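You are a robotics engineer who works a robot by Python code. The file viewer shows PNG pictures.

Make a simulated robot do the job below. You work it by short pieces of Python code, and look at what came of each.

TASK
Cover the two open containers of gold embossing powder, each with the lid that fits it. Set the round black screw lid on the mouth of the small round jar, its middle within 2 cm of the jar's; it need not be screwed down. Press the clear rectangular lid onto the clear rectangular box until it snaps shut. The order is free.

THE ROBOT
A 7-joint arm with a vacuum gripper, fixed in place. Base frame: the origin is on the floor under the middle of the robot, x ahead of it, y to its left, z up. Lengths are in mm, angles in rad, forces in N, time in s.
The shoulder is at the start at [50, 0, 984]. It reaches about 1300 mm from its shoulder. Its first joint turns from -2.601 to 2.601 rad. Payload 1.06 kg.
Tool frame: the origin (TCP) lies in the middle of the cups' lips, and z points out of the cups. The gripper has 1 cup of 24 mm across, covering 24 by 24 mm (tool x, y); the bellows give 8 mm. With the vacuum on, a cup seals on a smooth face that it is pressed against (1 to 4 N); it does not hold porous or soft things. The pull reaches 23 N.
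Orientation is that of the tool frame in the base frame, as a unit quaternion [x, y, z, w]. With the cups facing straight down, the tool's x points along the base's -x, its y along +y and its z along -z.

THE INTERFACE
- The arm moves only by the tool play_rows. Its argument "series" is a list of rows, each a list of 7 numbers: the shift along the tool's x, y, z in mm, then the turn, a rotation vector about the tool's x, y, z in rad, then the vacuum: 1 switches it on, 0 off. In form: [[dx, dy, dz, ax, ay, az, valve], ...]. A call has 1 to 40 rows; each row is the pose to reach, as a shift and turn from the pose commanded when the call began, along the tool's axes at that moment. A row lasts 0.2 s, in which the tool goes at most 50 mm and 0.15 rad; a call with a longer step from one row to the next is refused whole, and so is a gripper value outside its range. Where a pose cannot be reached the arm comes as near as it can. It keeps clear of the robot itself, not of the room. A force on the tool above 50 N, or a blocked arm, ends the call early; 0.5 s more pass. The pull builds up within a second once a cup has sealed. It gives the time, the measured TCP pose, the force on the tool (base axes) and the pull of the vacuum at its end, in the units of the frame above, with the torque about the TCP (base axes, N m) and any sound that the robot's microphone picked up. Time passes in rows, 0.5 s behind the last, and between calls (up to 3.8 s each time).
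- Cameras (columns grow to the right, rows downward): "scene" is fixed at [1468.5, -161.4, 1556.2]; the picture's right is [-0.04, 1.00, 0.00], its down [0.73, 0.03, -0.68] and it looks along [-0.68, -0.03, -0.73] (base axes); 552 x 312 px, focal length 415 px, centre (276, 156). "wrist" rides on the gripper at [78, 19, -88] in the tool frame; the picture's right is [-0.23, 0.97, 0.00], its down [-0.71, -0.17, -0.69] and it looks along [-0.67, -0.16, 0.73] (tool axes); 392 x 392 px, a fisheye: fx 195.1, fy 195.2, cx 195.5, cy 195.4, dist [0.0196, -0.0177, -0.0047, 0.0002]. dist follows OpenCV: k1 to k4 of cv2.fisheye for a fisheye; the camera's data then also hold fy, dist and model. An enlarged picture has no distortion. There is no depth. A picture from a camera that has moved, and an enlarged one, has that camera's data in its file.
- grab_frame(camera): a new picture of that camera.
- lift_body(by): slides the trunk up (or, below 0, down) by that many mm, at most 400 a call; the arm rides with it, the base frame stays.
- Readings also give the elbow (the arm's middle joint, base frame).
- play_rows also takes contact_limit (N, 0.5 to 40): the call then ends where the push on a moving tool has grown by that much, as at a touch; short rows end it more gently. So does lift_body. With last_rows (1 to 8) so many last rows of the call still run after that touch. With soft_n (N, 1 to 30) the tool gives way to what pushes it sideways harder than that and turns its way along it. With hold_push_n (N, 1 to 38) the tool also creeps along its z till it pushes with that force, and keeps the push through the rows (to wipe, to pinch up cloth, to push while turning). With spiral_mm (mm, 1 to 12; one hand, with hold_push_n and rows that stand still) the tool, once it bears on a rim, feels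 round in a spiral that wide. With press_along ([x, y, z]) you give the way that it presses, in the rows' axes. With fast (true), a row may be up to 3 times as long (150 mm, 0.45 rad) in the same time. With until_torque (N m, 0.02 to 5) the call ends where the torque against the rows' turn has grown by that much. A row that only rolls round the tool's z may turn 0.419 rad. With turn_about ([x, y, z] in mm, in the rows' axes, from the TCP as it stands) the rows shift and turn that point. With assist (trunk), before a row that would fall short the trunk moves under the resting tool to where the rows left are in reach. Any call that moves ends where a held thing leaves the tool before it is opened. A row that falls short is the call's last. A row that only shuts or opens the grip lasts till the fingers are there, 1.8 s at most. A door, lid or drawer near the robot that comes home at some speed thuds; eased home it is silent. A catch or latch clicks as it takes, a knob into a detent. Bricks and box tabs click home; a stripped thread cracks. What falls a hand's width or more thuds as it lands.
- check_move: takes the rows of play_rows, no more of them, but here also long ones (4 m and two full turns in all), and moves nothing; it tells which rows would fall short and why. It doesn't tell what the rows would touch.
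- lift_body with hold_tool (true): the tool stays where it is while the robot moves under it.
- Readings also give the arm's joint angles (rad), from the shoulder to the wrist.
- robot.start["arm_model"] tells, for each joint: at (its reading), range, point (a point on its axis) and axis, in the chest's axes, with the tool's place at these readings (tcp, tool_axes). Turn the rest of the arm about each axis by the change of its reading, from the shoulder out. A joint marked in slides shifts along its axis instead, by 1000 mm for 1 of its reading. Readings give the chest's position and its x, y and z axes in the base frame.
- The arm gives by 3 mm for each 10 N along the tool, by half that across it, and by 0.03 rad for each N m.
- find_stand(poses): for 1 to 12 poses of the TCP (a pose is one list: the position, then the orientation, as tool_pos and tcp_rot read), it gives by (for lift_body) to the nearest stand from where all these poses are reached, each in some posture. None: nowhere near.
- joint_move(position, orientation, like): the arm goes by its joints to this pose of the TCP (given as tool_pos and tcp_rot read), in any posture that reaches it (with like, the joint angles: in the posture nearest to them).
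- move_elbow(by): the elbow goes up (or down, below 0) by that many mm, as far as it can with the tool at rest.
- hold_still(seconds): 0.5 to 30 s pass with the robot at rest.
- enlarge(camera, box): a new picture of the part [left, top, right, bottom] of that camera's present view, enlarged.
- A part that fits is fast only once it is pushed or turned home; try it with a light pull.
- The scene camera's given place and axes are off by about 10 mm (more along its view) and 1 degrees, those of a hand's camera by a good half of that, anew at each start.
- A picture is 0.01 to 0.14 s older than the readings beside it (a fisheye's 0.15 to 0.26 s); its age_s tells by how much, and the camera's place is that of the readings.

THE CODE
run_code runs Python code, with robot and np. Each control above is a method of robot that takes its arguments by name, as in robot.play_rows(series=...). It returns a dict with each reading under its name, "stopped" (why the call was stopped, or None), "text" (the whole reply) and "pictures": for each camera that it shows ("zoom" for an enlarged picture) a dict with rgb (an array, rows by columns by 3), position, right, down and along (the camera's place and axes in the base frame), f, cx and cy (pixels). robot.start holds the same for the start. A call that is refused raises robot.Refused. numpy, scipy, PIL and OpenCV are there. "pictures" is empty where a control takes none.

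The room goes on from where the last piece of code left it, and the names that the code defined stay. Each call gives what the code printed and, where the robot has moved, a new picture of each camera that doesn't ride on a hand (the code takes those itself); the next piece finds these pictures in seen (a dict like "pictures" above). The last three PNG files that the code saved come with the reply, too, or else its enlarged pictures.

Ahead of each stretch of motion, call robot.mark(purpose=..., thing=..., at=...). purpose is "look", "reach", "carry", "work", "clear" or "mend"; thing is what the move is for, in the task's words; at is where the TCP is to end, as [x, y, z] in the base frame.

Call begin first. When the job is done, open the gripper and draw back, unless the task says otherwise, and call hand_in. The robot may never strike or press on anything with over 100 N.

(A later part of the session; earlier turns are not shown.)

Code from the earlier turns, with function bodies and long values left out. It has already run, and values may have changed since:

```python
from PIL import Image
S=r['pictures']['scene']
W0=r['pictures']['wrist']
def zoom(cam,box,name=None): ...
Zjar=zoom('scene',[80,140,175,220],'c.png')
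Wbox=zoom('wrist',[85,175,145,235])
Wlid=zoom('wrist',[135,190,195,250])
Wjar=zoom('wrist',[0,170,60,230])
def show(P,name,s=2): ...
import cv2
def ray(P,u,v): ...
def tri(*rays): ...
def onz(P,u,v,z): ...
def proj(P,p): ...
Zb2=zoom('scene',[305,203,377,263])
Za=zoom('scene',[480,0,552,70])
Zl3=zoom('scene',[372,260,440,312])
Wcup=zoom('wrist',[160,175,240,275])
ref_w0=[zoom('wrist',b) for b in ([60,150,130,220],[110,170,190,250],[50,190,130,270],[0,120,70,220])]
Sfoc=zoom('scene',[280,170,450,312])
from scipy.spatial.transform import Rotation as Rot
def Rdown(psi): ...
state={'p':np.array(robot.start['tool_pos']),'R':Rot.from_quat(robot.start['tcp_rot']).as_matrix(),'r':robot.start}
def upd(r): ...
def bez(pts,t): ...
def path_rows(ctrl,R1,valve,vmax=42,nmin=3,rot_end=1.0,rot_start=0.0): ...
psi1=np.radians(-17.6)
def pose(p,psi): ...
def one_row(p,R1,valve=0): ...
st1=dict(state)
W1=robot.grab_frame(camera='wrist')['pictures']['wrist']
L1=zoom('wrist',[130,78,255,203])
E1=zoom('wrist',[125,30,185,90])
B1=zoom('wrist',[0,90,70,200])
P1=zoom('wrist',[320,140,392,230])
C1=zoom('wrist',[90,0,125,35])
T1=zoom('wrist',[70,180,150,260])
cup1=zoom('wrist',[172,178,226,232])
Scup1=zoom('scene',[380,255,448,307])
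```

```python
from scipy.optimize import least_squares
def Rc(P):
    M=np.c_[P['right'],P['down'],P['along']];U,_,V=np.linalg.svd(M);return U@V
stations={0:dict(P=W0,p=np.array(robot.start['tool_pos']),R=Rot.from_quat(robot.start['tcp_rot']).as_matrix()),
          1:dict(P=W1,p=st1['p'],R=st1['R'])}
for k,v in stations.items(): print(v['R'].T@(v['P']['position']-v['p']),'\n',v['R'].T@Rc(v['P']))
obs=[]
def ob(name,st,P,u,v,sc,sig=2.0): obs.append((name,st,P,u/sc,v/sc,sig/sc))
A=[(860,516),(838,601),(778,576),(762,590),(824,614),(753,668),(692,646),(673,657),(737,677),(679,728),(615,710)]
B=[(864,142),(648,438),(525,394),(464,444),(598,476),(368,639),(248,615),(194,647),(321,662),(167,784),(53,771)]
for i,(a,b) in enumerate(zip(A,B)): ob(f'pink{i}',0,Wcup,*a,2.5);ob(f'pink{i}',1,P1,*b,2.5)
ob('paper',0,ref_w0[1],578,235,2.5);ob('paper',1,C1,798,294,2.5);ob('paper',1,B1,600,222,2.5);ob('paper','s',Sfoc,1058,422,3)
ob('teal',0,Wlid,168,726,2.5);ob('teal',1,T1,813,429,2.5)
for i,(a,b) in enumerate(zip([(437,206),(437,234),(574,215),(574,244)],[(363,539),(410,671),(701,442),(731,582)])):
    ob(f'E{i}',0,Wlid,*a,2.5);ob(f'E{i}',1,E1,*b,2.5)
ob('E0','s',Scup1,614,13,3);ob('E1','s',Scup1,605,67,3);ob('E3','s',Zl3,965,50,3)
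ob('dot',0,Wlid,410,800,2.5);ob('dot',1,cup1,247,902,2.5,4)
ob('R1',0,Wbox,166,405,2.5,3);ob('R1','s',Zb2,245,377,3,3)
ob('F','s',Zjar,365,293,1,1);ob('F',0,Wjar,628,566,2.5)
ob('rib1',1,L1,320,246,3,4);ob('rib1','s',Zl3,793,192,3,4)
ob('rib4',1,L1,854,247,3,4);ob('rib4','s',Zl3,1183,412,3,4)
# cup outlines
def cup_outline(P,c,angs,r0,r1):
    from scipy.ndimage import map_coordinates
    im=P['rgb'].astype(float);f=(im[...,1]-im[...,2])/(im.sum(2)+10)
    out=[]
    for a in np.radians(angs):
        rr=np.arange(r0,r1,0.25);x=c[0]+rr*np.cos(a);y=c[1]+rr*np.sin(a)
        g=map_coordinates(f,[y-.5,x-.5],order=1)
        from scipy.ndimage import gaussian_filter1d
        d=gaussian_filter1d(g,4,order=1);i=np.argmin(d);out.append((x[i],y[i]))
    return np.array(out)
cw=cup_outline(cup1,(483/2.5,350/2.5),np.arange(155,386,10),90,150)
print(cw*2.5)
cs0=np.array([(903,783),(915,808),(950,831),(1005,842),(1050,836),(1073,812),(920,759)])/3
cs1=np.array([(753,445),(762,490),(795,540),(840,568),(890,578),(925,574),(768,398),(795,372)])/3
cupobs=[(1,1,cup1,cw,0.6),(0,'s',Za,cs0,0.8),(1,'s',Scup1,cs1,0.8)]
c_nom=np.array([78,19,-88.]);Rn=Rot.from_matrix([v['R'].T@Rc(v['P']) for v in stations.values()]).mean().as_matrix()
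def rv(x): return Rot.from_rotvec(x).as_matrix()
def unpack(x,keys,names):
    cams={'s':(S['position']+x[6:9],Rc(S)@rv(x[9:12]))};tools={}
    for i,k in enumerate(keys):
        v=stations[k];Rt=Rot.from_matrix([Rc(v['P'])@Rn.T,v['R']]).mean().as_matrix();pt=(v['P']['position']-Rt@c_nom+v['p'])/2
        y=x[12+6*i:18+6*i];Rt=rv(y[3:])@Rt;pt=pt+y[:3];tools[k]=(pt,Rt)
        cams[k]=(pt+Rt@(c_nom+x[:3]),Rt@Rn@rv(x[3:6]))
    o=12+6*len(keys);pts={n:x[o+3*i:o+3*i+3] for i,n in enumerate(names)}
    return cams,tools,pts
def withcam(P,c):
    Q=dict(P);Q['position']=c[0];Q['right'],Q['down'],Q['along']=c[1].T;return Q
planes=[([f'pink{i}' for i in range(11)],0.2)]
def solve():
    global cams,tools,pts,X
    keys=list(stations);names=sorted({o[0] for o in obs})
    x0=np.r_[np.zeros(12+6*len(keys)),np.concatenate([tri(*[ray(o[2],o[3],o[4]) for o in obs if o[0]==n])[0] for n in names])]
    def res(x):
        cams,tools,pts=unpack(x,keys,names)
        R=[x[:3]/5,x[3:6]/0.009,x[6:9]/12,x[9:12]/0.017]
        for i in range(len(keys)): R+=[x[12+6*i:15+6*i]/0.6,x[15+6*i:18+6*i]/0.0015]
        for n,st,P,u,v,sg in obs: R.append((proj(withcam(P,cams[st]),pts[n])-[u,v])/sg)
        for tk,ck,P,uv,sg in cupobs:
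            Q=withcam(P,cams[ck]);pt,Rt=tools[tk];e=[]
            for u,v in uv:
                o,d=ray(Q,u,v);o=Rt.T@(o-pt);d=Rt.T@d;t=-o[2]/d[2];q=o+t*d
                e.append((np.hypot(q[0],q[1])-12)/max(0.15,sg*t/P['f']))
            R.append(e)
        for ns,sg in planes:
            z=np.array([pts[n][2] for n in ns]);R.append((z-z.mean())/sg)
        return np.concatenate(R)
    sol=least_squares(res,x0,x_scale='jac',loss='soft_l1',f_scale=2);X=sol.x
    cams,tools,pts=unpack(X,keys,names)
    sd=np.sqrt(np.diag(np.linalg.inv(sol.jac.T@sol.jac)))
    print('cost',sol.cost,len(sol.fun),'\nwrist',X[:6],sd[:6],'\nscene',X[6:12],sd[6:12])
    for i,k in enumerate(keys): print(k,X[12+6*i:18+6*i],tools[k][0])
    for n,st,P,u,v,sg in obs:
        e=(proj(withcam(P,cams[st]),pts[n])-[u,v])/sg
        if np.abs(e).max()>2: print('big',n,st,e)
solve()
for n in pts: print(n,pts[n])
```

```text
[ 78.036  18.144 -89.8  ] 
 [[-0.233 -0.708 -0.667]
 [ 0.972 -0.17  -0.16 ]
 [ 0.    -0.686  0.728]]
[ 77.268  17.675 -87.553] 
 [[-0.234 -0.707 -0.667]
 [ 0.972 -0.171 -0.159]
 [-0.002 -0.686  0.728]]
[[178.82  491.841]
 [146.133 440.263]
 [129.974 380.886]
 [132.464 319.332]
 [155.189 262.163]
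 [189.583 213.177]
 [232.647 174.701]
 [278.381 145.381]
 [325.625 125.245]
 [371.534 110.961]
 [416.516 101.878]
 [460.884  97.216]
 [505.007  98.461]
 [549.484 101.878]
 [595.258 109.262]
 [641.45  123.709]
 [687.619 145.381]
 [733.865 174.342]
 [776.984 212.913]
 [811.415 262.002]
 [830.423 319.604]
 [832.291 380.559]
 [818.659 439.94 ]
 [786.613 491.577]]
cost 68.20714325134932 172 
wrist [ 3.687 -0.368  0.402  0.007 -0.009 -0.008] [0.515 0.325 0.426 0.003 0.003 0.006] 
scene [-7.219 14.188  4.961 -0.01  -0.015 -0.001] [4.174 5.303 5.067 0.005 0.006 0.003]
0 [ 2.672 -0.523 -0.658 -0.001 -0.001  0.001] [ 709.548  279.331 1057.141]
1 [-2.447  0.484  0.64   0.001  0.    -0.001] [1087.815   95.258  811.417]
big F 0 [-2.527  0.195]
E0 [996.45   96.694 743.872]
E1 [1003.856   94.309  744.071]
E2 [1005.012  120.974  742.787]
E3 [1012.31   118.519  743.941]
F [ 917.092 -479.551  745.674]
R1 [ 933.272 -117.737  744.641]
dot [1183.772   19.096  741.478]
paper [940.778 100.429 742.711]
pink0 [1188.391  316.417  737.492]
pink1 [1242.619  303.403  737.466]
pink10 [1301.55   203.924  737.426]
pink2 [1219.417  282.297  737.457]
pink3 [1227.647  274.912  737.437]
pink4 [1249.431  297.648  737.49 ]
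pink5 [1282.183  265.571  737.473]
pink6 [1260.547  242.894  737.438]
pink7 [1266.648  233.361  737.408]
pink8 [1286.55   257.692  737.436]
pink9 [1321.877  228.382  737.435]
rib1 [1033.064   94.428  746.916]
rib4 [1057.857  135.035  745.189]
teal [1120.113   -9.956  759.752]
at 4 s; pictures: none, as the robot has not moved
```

```python
def solve(fs=1e-6,cr=1e-3,cz=1e-3,ps=0.6,rs=0.0015,verbose=True):
    global cams,tools,pts,X,EX
    keys=list(stations);names=sorted({o[0] for o in obs})
    x0=np.r_[np.zeros(12+6*len(keys)),np.concatenate([tri(*[ray(o[2],o[3],o[4]) for o in obs if o[0]==n])[0] for n in names]),np.zeros(4)]
    def res(x,parts=False):
        cams,tools,pts=unpack(x,keys,names);ex=x[-4:]
        def cam(P,st):
            Q=withcam(P,cams[st]);Q['f']=P['f']*(1+(ex[1] if st=='s' else ex[0]));return Q
        R=[x[:3]/5,x[3:6]/0.009,x[6:9]/12,x[9:12]/0.017,ex/[fs,fs,cr,cz]]
        for i in range(len(keys)): R+=[x[12+6*i:15+6*i]/ps,x[15+6*i:18+6*i]/rs]
        R2=[(proj(cam(P,st),pts[n])-[u,v])/sg for n,st,P,u,v,sg in obs];R3=[];R4=[]
        for tk,ck,P,uv,sg in cupobs:
            Q=cam(P,ck);pt,Rt=tools[tk];e=[]
            for u,v in uv:
                o,d=ray(Q,u,v);o=Rt.T@(o-pt);d=Rt.T@d;t=(ex[3]-o[2])/d[2];q=o+t*d
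                e.append((np.hypot(q[0],q[1])-12-ex[2])/max(0.15,sg*t/P['f']))
            R3.append(np.array(e))
        for ns,sg in planes:
            z=np.array([pts[n][2] for n in ns]);R4.append((z-z.mean())/sg)
        if parts: return R,R2,R3,R4
        return np.concatenate(R+R2+R3+R4)
    sol=least_squares(res,x0,x_scale='jac',loss='soft_l1',f_scale=2,max_nfev=40);X=sol.x;EX=X[-4:]
    cams,tools,pts=unpack(X,keys,names)
    sd=np.sqrt(np.diag(np.linalg.inv(sol.jac.T@sol.jac)))
    pr=res(X,True)
    print('cost',sol.cost,len(sol.fun),[round(float((np.concatenate(a)**2).sum()),1) for a in pr],'\nwrist',X[:6],sd[:6],'\nscene',X[6:12],sd[6:12],'\nex',EX,sd[-4:])
    for i,k in enumerate(keys): print(k,X[12+6*i:18+6*i],tools[k][0])
    if verbose:
        for o,e in zip(obs,pr[1]):
            if np.abs(e).max()>1.5: print('big',o[0],o[1],e)
        print(pr[2][1:])
    print({n:pts[n].round(1) for n in ('pink0','dot','paper','E0','F','R1','rib1','rib4')})
solve();solve(fs=0.02);solve(cr=0.5,cz=2);solve(ps=2,rs=0.005)
```

```text
cost 68.1965011804794 176 [48.7, 41.2, 96.1, 0.2] 
wrist [ 3.688 -0.368  0.402  0.007 -0.009 -0.008] [0.515 0.325 0.426 0.003 0.003 0.006] 
scene [-7.216 14.188  4.963 -0.01  -0.015 -0.001] [4.174 5.302 5.066 0.005 0.006 0.003] 
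ex [-0. -0.  0.  0.] [0.    0.    0.001 0.001]
0 [ 2.671 -0.523 -0.658 -0.001 -0.001  0.001] [ 709.547  279.331 1057.142]
1 [-2.446  0.484  0.64   0.001  0.    -0.001] [1087.816   95.258  811.416]
big E1 0 [1.275 1.685]
big E3 0 [0.011 1.673]
big R1 0 [-1.509 -0.073]
big F s [0.801 1.626]
big F 0 [-2.526  0.195]
[array([ 0.541,  0.931,  1.318, -0.161, -0.271,  1.01 ,  0.794]), array([-0.091,  0.014,  1.318,  1.101,  0.548,  0.587,  0.21 ,  1.211])]
{'pink0': array([1188.4,  316.4,  737.5]), 'dot': array([1183.8,   19.1,  741.5]), 'paper': array([940.8, 100.4, 742.7]), 'E0': array([996.5,  96.7, 743.9]), 'F': array([ 917.1, -479.6,  745.7]), 'R1': array([ 933.3, -117.7,  744.6]), 'rib1': array([1033.1,   94.4,  746.9]), 'rib4': array([1057.9,  135. ,  745.2])}
cost 64.60100588234098 176 [58.4, 42.1, 68.4, 0.1] 
wrist [ 1.202 -1.312  2.302  0.013 -0.006 -0.007] [0.92  0.446 0.748 0.004 0.003 0.006] 
scene [-15.87   21.216  16.733  -0.023  -0.025   0.006] [ 6.769  6.337 10.641  0.007  0.008  0.003] 
ex [-0.023 -0.005  0.     0.   ] [0.007 0.013 0.001 0.001]
0 [ 2.691 -0.515 -0.483 -0.001 -0.001  0.002] [ 709.567  279.339 1057.316]
1 [-2.29   0.465  0.441  0.001  0.001 -0.002] [1087.972   95.239  811.218]
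big E1 0 [1.168 1.746]
big E3 0 [-0.334  1.623]
big F s [0.913 1.999]
big F 0 [-3.454  0.185]
[array([ 0.622,  0.839,  1.03 , -0.284, -0.192,  0.749,  0.579]), array([-0.031, -0.054,  1.161,  1.032,  0.711,  0.955,  0.346,  1.316])]
{'pink0': array([1191.8,  321. ,  734.8]), 'dot': array([1185.5,   18. ,  739.1]), 'paper': array([939.9,  99.8, 739.2]), 'E0': array([996.2,  96.2, 740.7]), 'F': array([ 913.9, -489.1,  742.9]), 'R1': array([ 931.6, -121. ,  741.7]), 'rib1': array([1033.2,   94.1,  744.3]), 'rib4': array([1058.3,  135.3,  742.6])}
cost 14.244672026692042 176 [5.9, 8.5, 15.3, 0.1] 
wrist [ 6.319 -0.218 -1.102  0.004 -0.005 -0.006] [0.384 0.289 1.876 0.002 0.002 0.005] 
scene [ 3.016  9.269  2.576 -0.002 -0.012 -0.006] [3.301 4.586 3.53  0.004 0.005 0.002] 
ex [-0.     0.     0.651  0.248] [0.    0.    0.058 1.843]
0 [ 0.116  0.022  0.072 -0.    -0.     0.   ] [ 706.991  279.877 1057.871]
1 [-0.123 -0.044 -0.078  0.    -0.    -0.   ] [1090.139   94.73   810.699]
[array([-0.719,  0.101,  0.88 , -0.58 , -1.031, -0.09 , -0.658]), array([-0.335,  0.092,  1.306,  0.582, -0.801, -1.487, -0.75 , -0.411])]
{'pink0': array([1189.6,  318.5,  738.4]), 'dot': array([1190.7,   15.9,  737.2]), 'paper': array([940.4, 100.3, 740.9]), 'E0': array([996.8,  96.4, 741.6]), 'F': array([ 917.2, -484.2,  741.1]), 'R1': array([ 933.5, -119.7,  741.6]), 'rib1': array([1034.1,   94.1,  744.6]), 'rib4': array([1059.1,  135.3,  743.1])}
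cost 35.29190706921999 176 [57.2, 15.7, 18.1, 0.2] 
wrist [ 2.082 -0.465  2.087  0.009 -0.011 -0.004] [0.521 0.673 0.572 0.005 0.006 0.006] 
scene [-18.064  18.649 -18.14   -0.002  -0.009   0.001] [5.961 5.768 6.021 0.006 0.007 0.005] 
ex [-0.  0.  0. -0.] [0.    0.    0.001 0.001]
0 [10.532 -2.289 -3.329 -0.002 -0.001  0.   ] [ 717.407  277.565 1054.47 ]
1 [-6.061  1.717  4.403 -0.001 -0.001 -0.002] [1084.201   96.491  815.18 ]
[array([-0.272,  0.394,  1.081, -0.401, -0.789,  0.312, -0.008]), array([-0.307,  0.039,  1.341,  0.829, -0.252, -0.685, -0.459,  0.158])]
{'pink0': array([1182.3,  311.5,  744. ]), 'dot': array([1177.5,   21.7,  746.7]), 'paper': array([940.4, 102.6, 748.7]), 'E0': array([994.6,  98.6, 749.5]), 'F': array([ 914.7, -460.1,  751. ]), 'R1': array([ 932.3, -109.3,  750.2]), 'rib1': array([1030.3,   96.1,  752.2]), 'rib4': array([1054.7,  135.6,  750.6])}
at 4 s; pictures: none, as the robot has not moved
```

```python
solve(cr=0.5,cz=0.7,verbose=False)
def rect(P,st,c,yaw,z,hw=70,hh=55,k=8):
    Q=withcam(P,cams[st]);a=np.array([np.cos(yaw),np.sin(yaw),0]);b=np.array([-np.sin(yaw),np.cos(yaw),0])
    U,V=np.meshgrid((np.arange(2*hw*k)+.5)/k-hw,hh-(np.arange(2*hh*k)+.5)/k)
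    p=np.array([c[0],c[1],z])+U[...,None]*a+V[...,None]*b
    uv=proj(Q,p.reshape(-1,3)).reshape(*U.shape,2).astype(np.float32)-.5
    return cv2.remap(P['rgb'],uv[...,0],uv[...,1],cv2.INTER_CUBIC)
def grid(im,hw=70,hh=55,k=8,step=10):
    im=im.copy()
    for x in range(-(hw//step)*step,hw+1,step):
        for y in range(-(hh//step)*step,hh+1,step):
            cv2.drawMarker(im,(int((x+hw)*k),int((hh-y)*k)),(255,0,0) if x==0 or y==0 else (0,255,255),cv2.MARKER_CROSS,6,1)
    return im
def gam(im,g=0.7): return (255*(im/255.)**g).astype(np.uint8)
c0=[1089,93];yw=np.radians(-31.2)
Image.fromarray(grid(gam(rect(L1,1,c0,yw,744)))).save('a.png')
Image.fromarray(grid(gam(rect(Zl3,'s',c0,yw,744)))).save('b.png')
Image.fromarray(grid(gam(rect(Wlid,0,c0,yw,744)))).save('c.png')
```

```text
cost 14.252486015697247 176 [6.0, 8.5, 15.3, 0.1] 
wrist [ 6.319 -0.218 -1.315  0.004 -0.005 -0.006] [0.384 0.289 0.784 0.002 0.002 0.005] 
scene [ 3.016  9.267  2.78  -0.002 -0.012 -0.006] [3.301 4.586 3.131 0.004 0.005 0.002] 
ex [-0.     0.     0.651  0.035] [0.    0.    0.058 0.693]
0 [ 0.117  0.022  0.071 -0.    -0.     0.   ] [ 706.992  279.876 1057.87 ]
1 [-0.124 -0.044 -0.078  0.    -0.    -0.   ] [1090.138   94.73   810.699]
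{'pink0': array([1189.6,  318.5,  738.6]), 'dot': array([1190.7,   15.9,  737.4]), 'paper': array([940.4, 100.3, 741.1]), 'E0': array([996.8,  96.4, 741.8]), 'F': array([ 917.2, -484.2,  741.3]), 'R1': array([ 933.5, -119.7,  741.8]), 'rib1': array([1034.1,   94.1,  744.8]), 'rib4': array([1059.1,  135.3,  743.3])}
at 4 s; pictures: a.png, b.png, c.png
```

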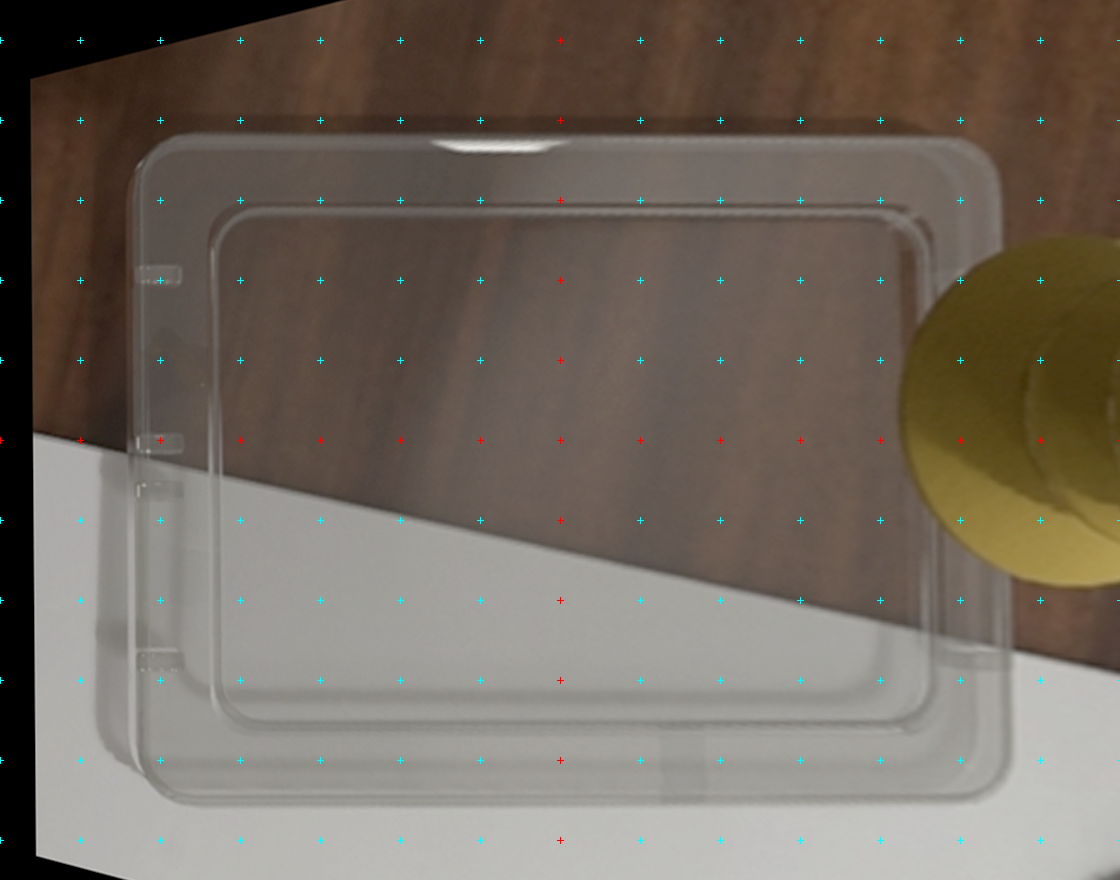

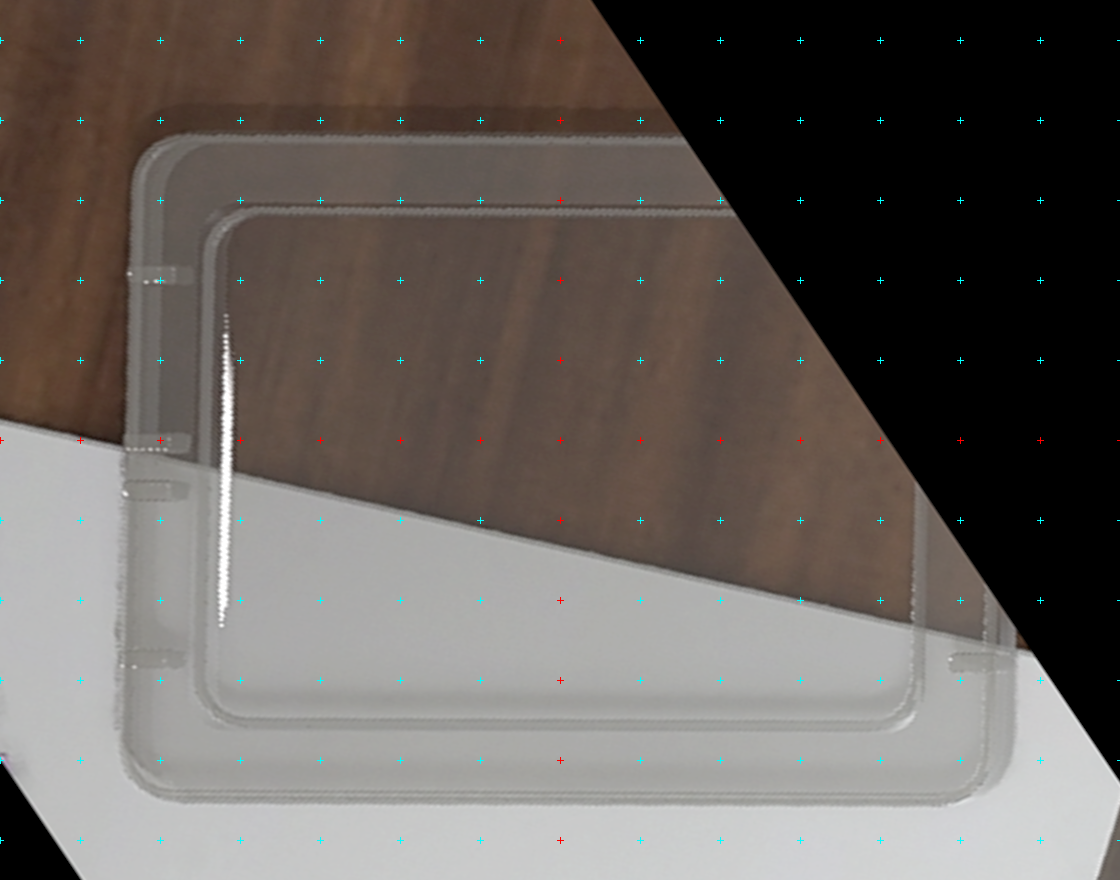

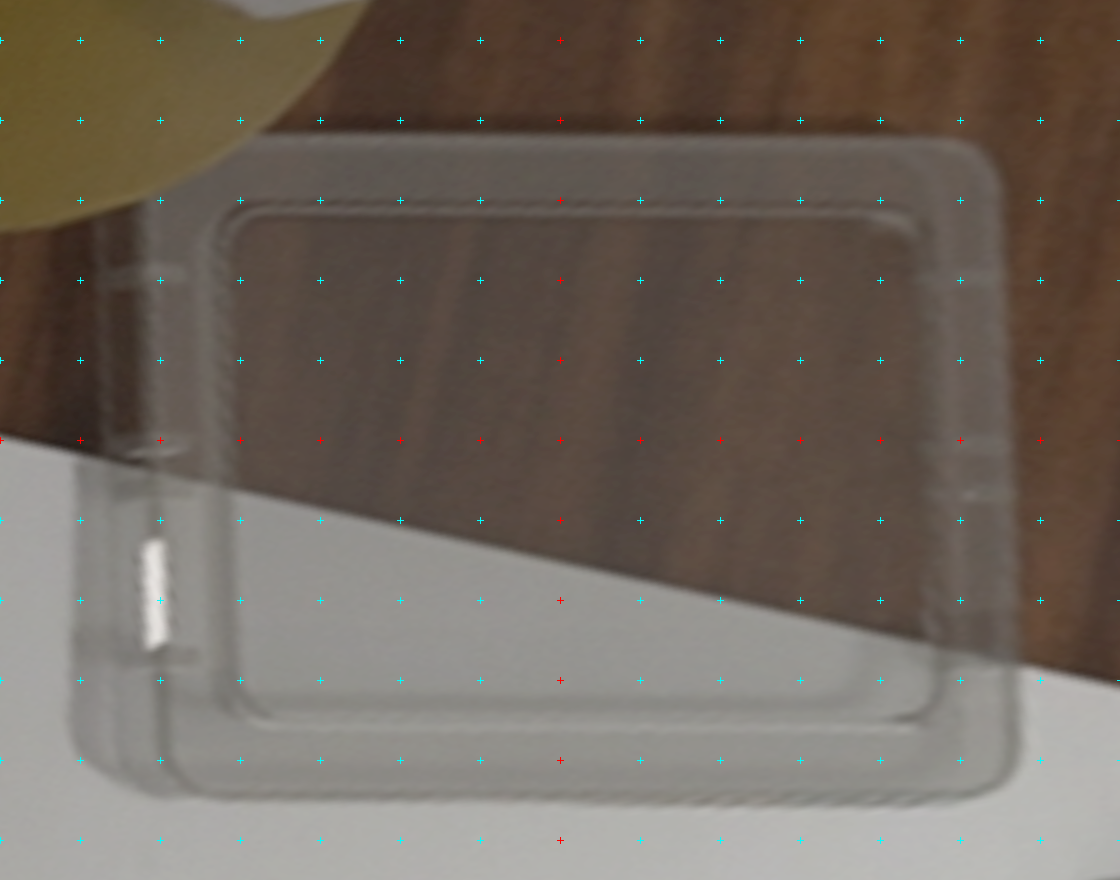

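```python
state['p'],state['R']=tools[1]
lidc=np.array([1088.1,89.75,744.0])
az=np.radians(46.8);tilt=np.radians(1.8)
Rt=rv(tilt*np.array([-np.sin(az),np.cos(az),0]))@Rdown(psi1);n=-Rt[:,2];print(n)
robot.mark(purpose='reach',thing='clear rectangular lid',at=lidc.tolist())
rows=path_rows([lidc+35*n,lidc+9*n],Rt,0,vmax=22)
r=upd(robot.play_rows(series=rows));print(r['tool_pos'],r['force'])
r=upd(robot.play_rows(series=[[0,0,2.0*i,0,0,0,1] for i in range(1,9)],contact_limit=2.5));print(r['text'])
G=zoom('wrist',[110,95,285,270]);show(G,'a.png',3)
```

```text
[0.022 0.023 1.   ]
[1087.5, 89.2, 752.7] [0.0, -0.5, 0.4]
clock: 7.2
tool_pos: [1087.1, 90.3, 746.0]
tcp_rot: [0.154, 0.988, -0.013, -0.008]
force: [0.3, 0.1, 1.0]
moment: [0.05, 0.03, -0.01]
pull: 23.2
joint angles: [-0.091, 1.529, 0.288, 0.278, -0.023, -1.548, 0.401]
elbow: [992.2, 86.2, 945.0]
joints allow a turn about the tool's z of: [2.618, -3.316]
trunk travel left (down, up): [-479.0, 231.0]
chest position: [-0.3, -1.6, 983.9]
chest axes: [[1.0, 0.0, 0.0], [0.0, 1.0, -0.0001], [0.0, 0.0001, 1.0]]
stopped in row 6: the force on the tool changed by as much as was asked; the commanded pose now lies on the row's line, as far along as the tool got
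at 7 s; pictures: scene, a.png
```

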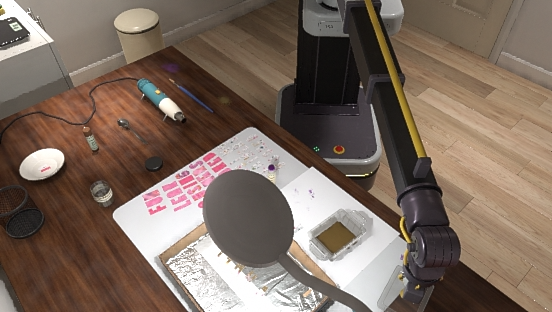

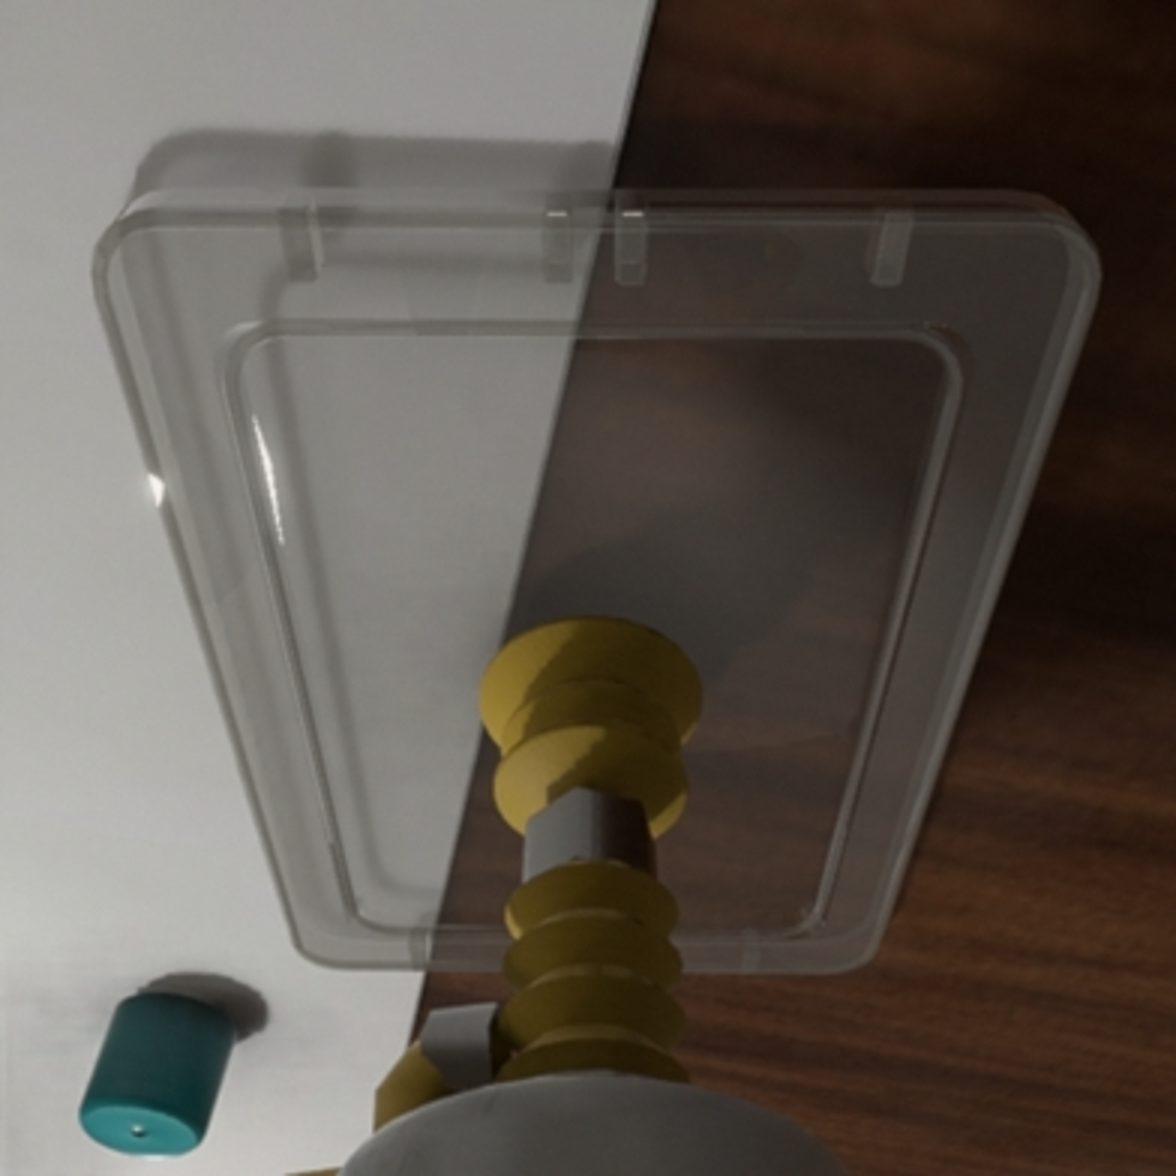

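```python
W2=robot.grab_frame(camera='wrist')['pictures']['wrist']
stations[2]=dict(P=W2,p=state['p'],R=state['R'])
E2=zoom('wrist',[100,0,200,100]);B2=zoom('wrist',[0,130,70,240])
b0=[968,-46];yb=np.radians(-47.8)
Image.fromarray(grid(rect(Zb2,'s',b0,yb,779,hw=85),hw=85)).save('a.png')
Image.fromarray(grid(gam(rect(Wbox,0,b0,yb,779,hw=85)),hw=85)).save('b.png')
Image.fromarray(grid(gam(rect(B1,1,b0,yb,779,hw=85),0.9),hw=85)).save('c.png')
```

```text
at 7 s; pictures: a.png, b.png, c.png
```

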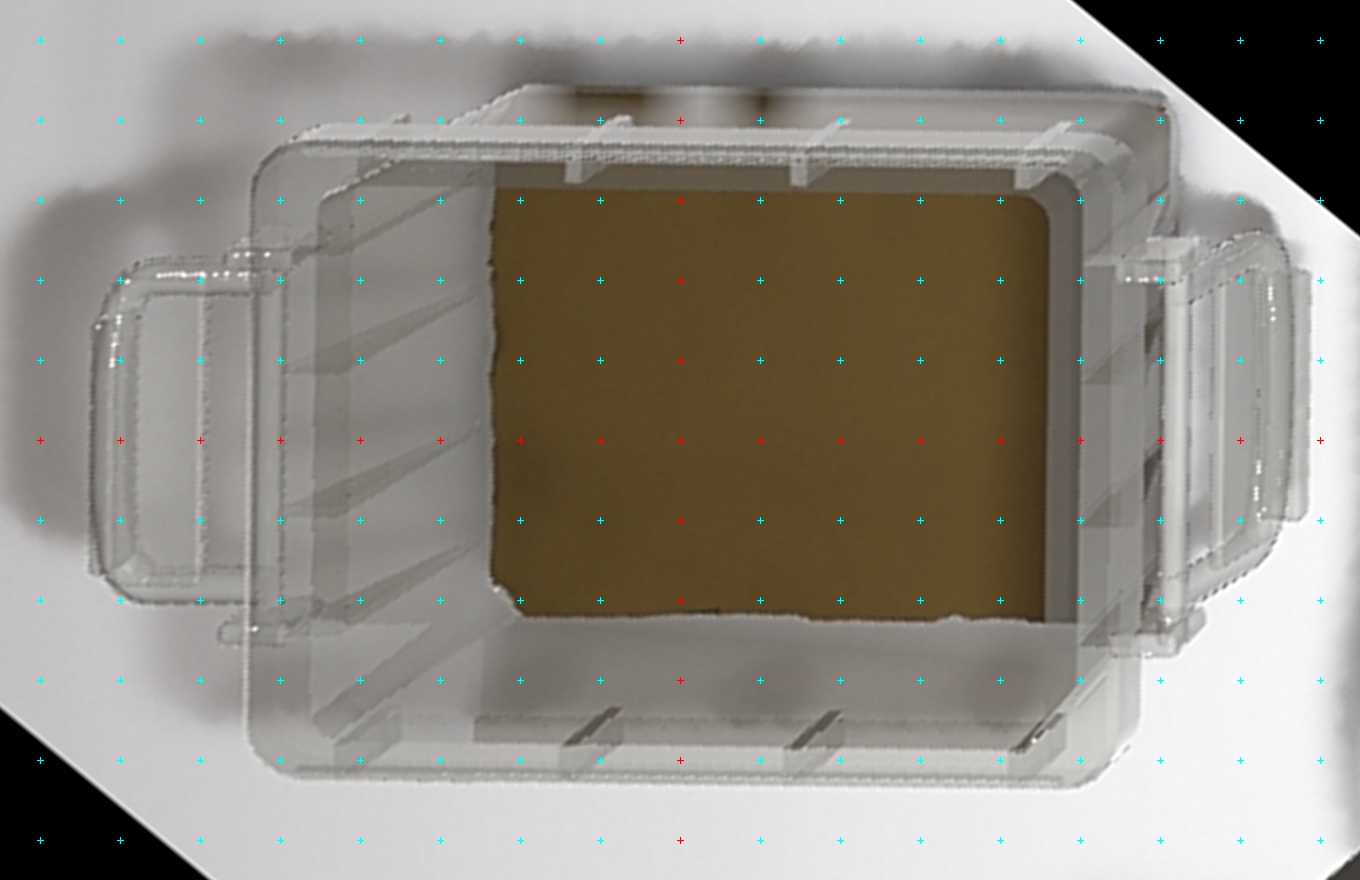

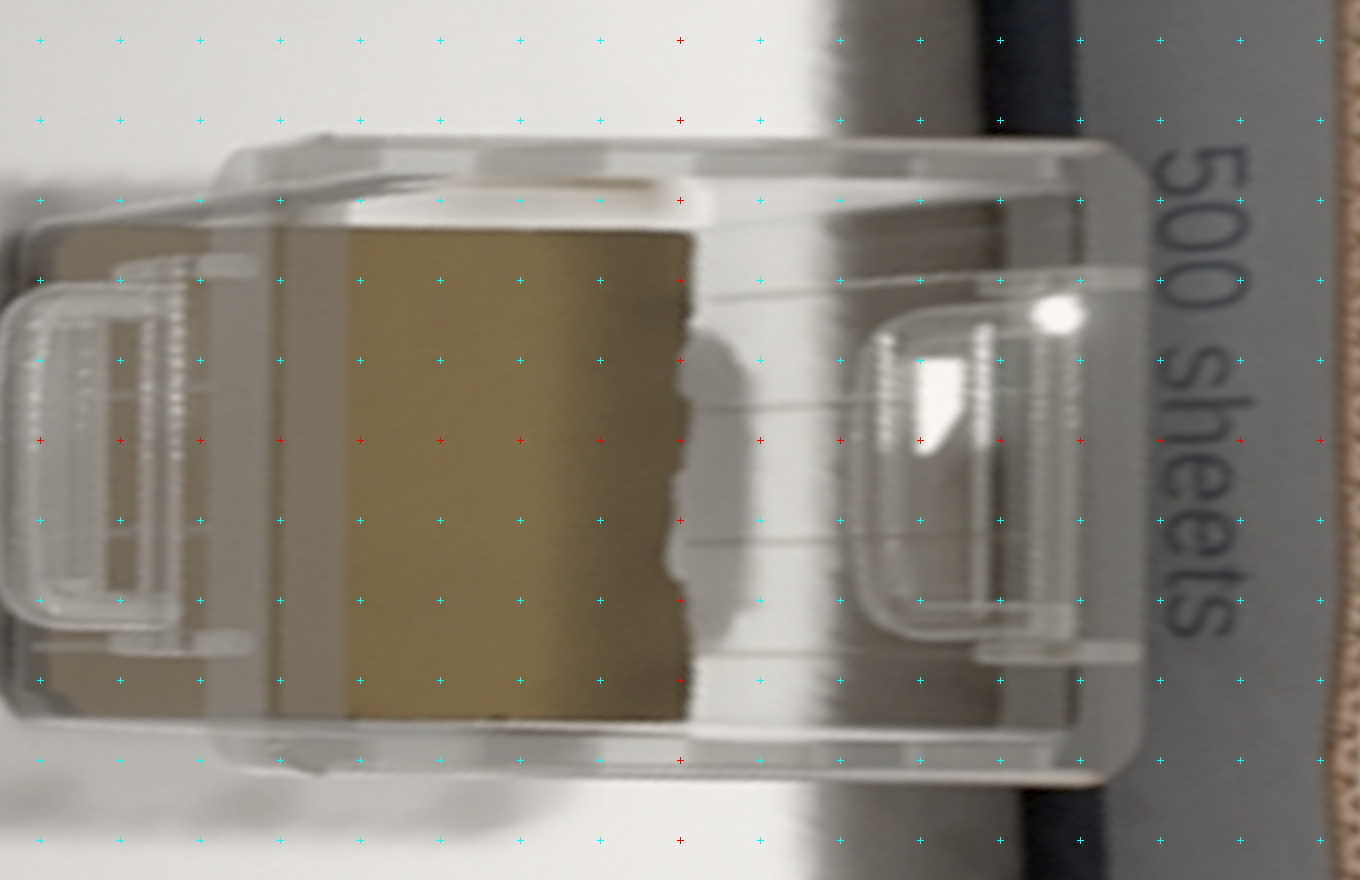

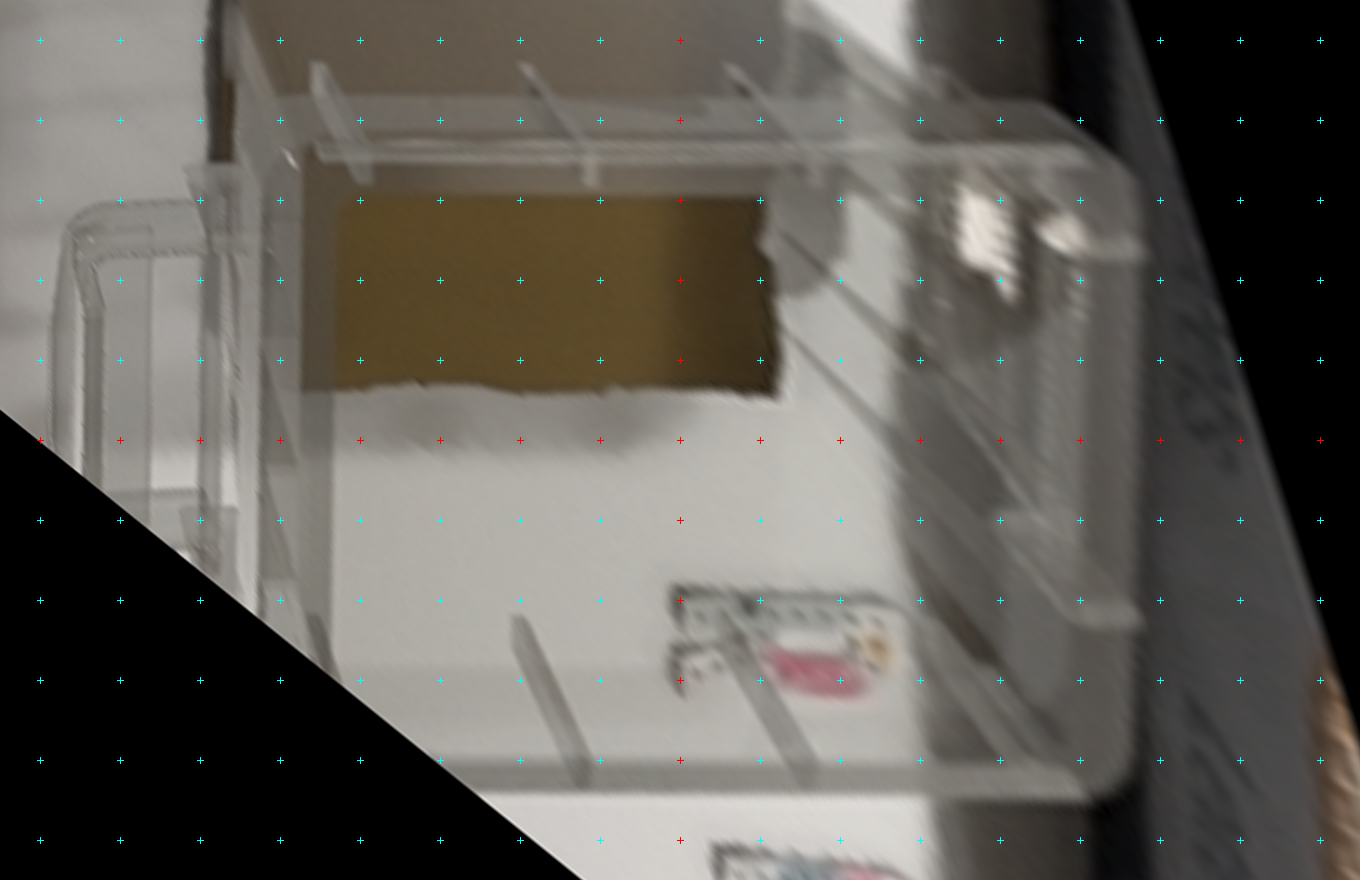

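```python
state['p']=np.array([1087.8,89.8,745.6]);state['R']=Rt
psi2=np.radians(-34.9)
tgt=[966.8,-48.4,798]
robot.mark(purpose='carry',thing='clear rectangular lid',at=[966.8,-48.4,782])
rows=path_rows([[1088,90,825],[967,-48,850],tgt],Rdown(psi2),1,vmax=30,rot_start=0.08,rot_end=0.85)
r=upd(robot.play_rows(series=rows));print(r['text'])
W3=robot.grab_frame(camera='wrist')['pictures']['wrist']
stations[3]=dict(P=W3,p=state['p'],R=state['R'])
G3=zoom('wrist',[110,80,285,255]);show(G3,'a.png',3)
S3=zoom('scene',[305,203,377,263]);show(S3,'b.png',3)
show(W3,'c.png',3)
```

```text
clock: 10.0
tool_pos: [966.3, -47.9, 797.9]
tcp_rot: [0.3, 0.954, 0.0, 0.001]
force: [0.1, 0.6, -0.6]
moment: [0.01, 0.0, 0.03]
pull: 23.5
joint angles: [0.052, 1.58, 0.223, 0.213, 0.0, -1.578, 0.557]
elbow: [865.5, -44.0, 989.6]
joints allow a turn about the tool's z of: [2.443, -3.491]
trunk travel left (down, up): [-479.0, 231.0]
chest position: [-0.3, -1.6, 984.0]
chest axes: [[1.0, 0.0, 0.0], [0.0, 1.0, 0.0], [0.0, 0.0, 1.0]]
at 10 s; pictures: scene, a.png, b.png, c.png
```

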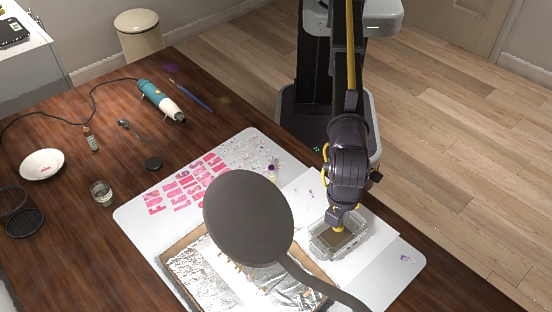

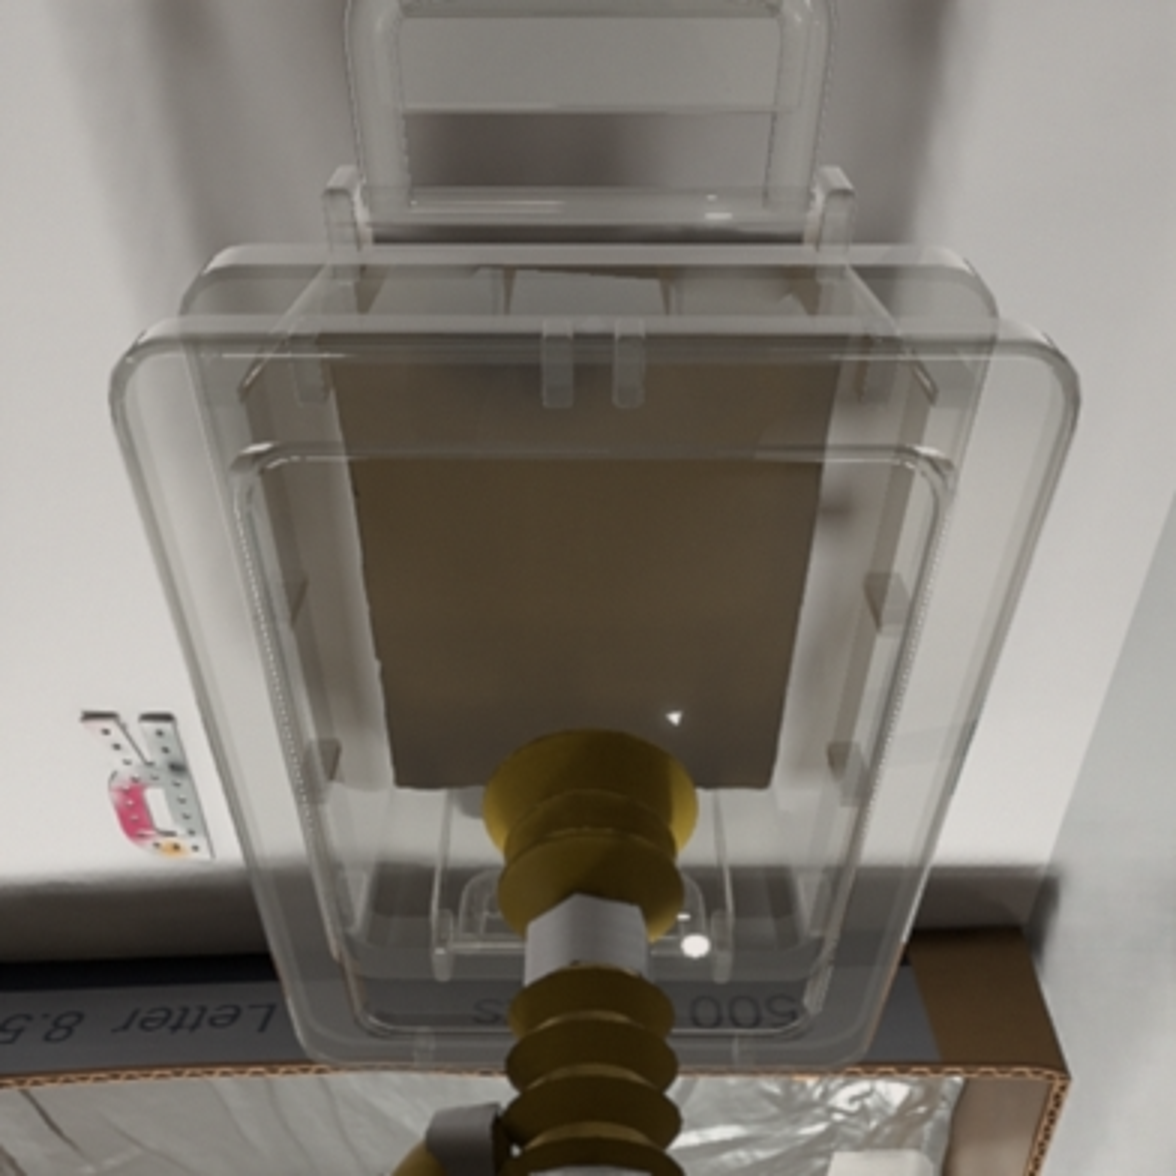

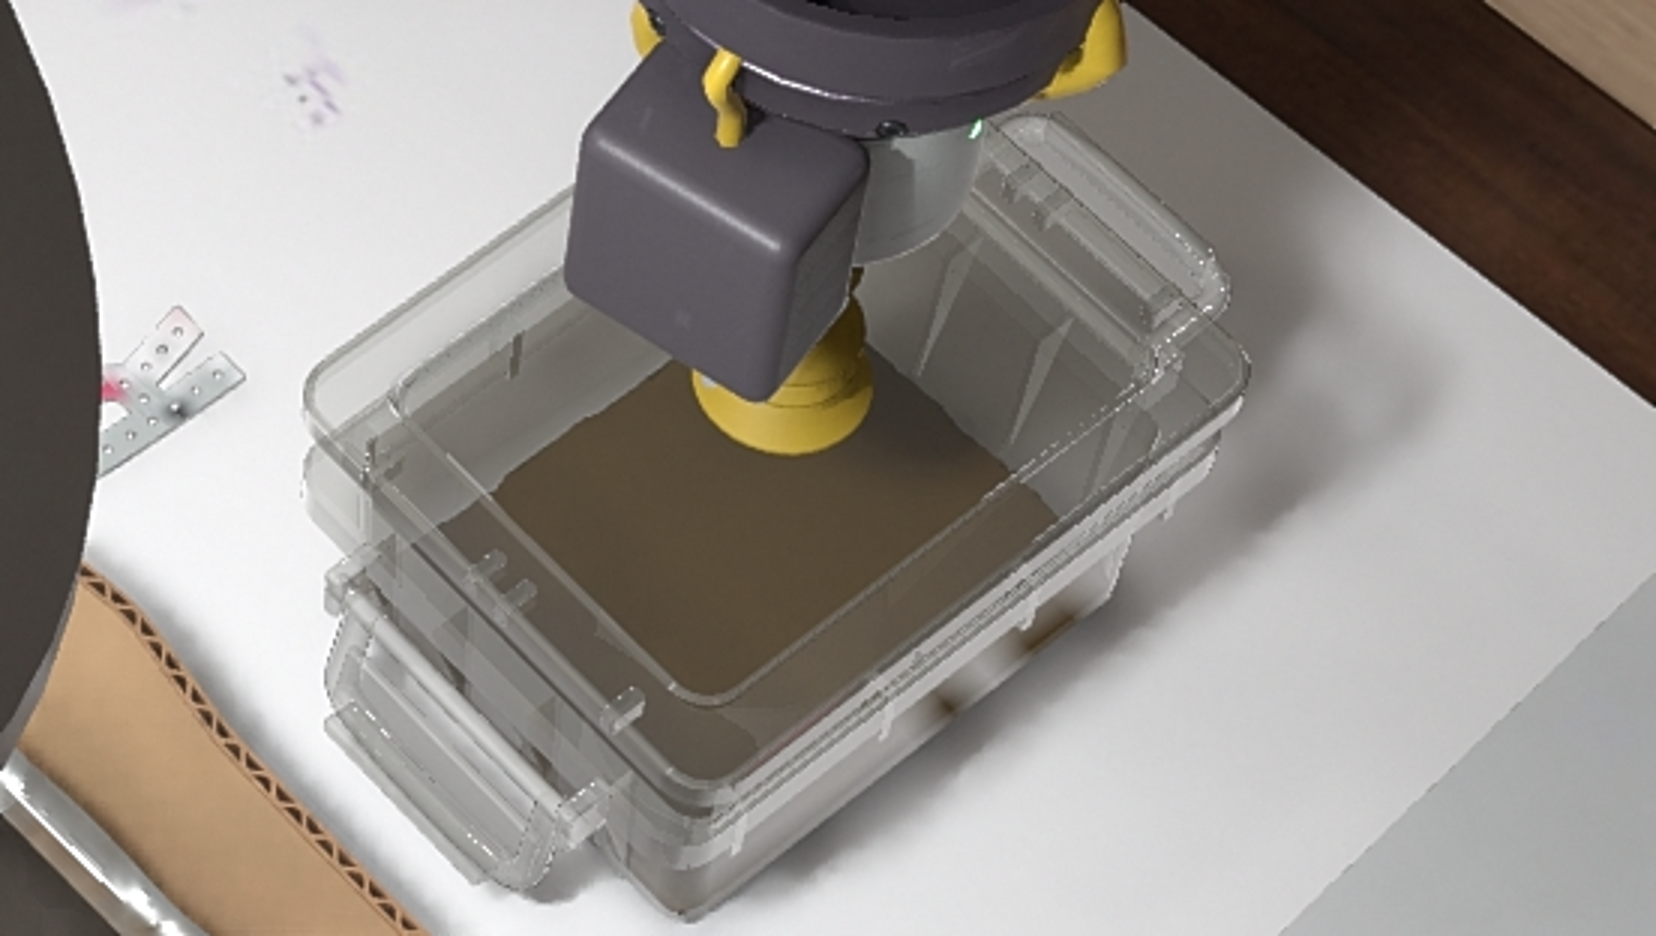

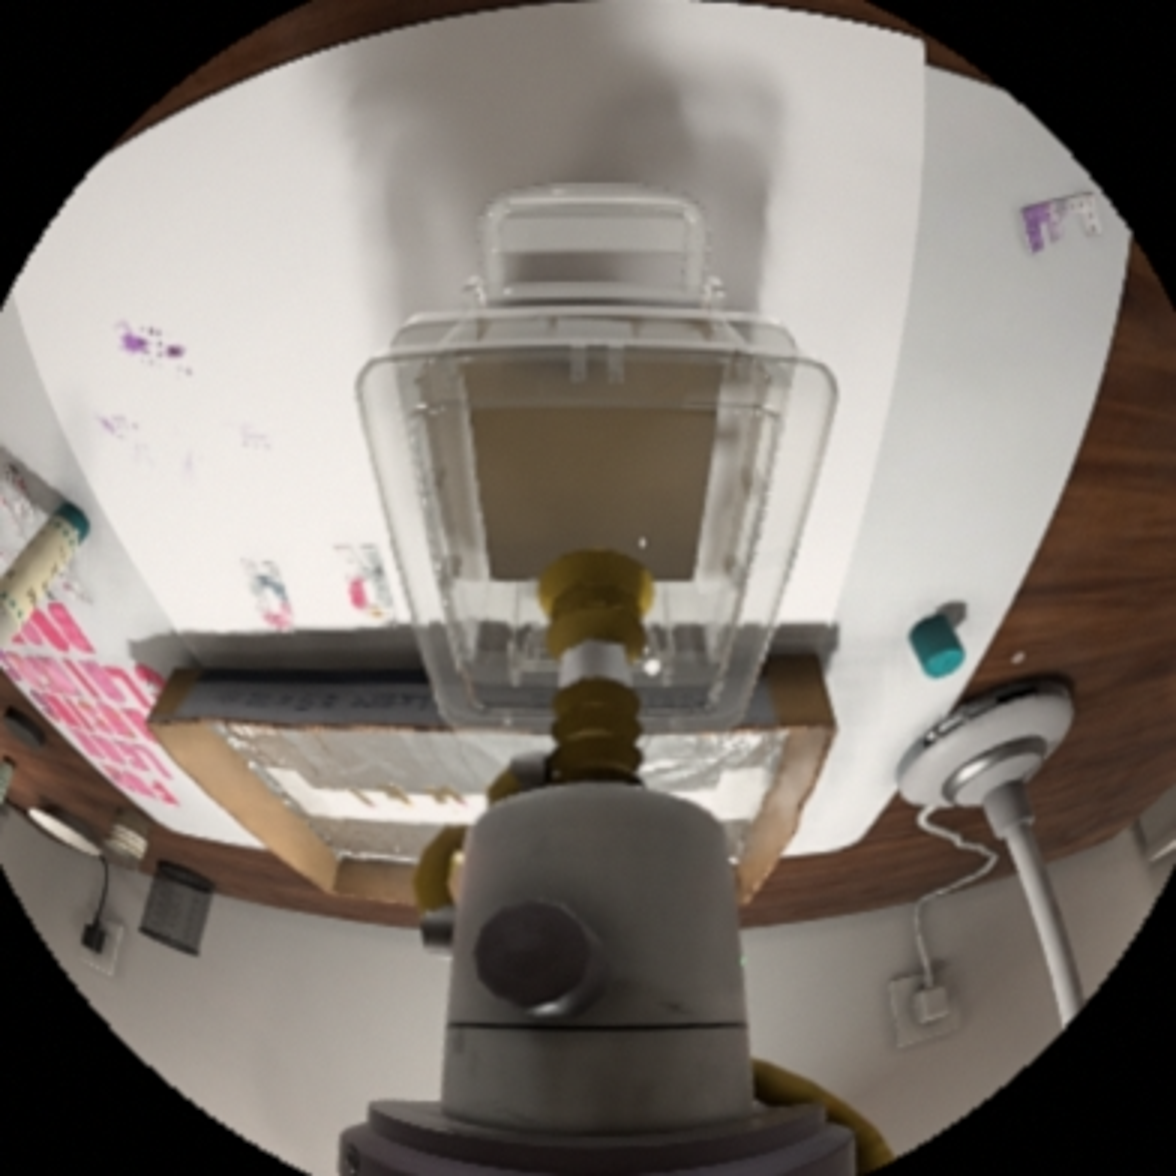

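```python
for i,(a,b) in enumerate([((104,733),(177,331)),((160,733),(220,374)),((112,751),(162,349)),((181,784),(153,421)),((186,801),(131,435))]):
    ob(f'Rh{i}',3,G3,*a,3);ob(f'Rh{i}','s',S3,*b,3)
ob('teal',2,G,138,1132,3)
cs3=cup_outline(S3,(783/3,385/3),np.arange(0,181,15),18,38);print(cs3*3)
cupobs.append((3,'s',S3,cs3,0.8))
E3=zoom('wrist',[290,20,370,100]);show(E3,'a.png',2.5)
T3=zoom('wrist',[295,190,350,240]);show(T3,'b.png',2.5)
J3=zoom('wrist',[0,225,70,295]);show(J3,'c.png',2.5)
```

```text
[[873.    385.   ]
 [870.658 408.488]
 [859.643 429.25 ]
 [842.397 444.397]
 [822.375 453.2  ]
 [802.411 457.444]
 [783.    458.5  ]
 [763.977 455.996]
 [745.5   449.952]
 [727.846 440.154]
 [711.553 426.25 ]
 [697.516 407.905]
 [688.5   385.   ]]
at 10 s; pictures: a.png, b.png, c.png
```

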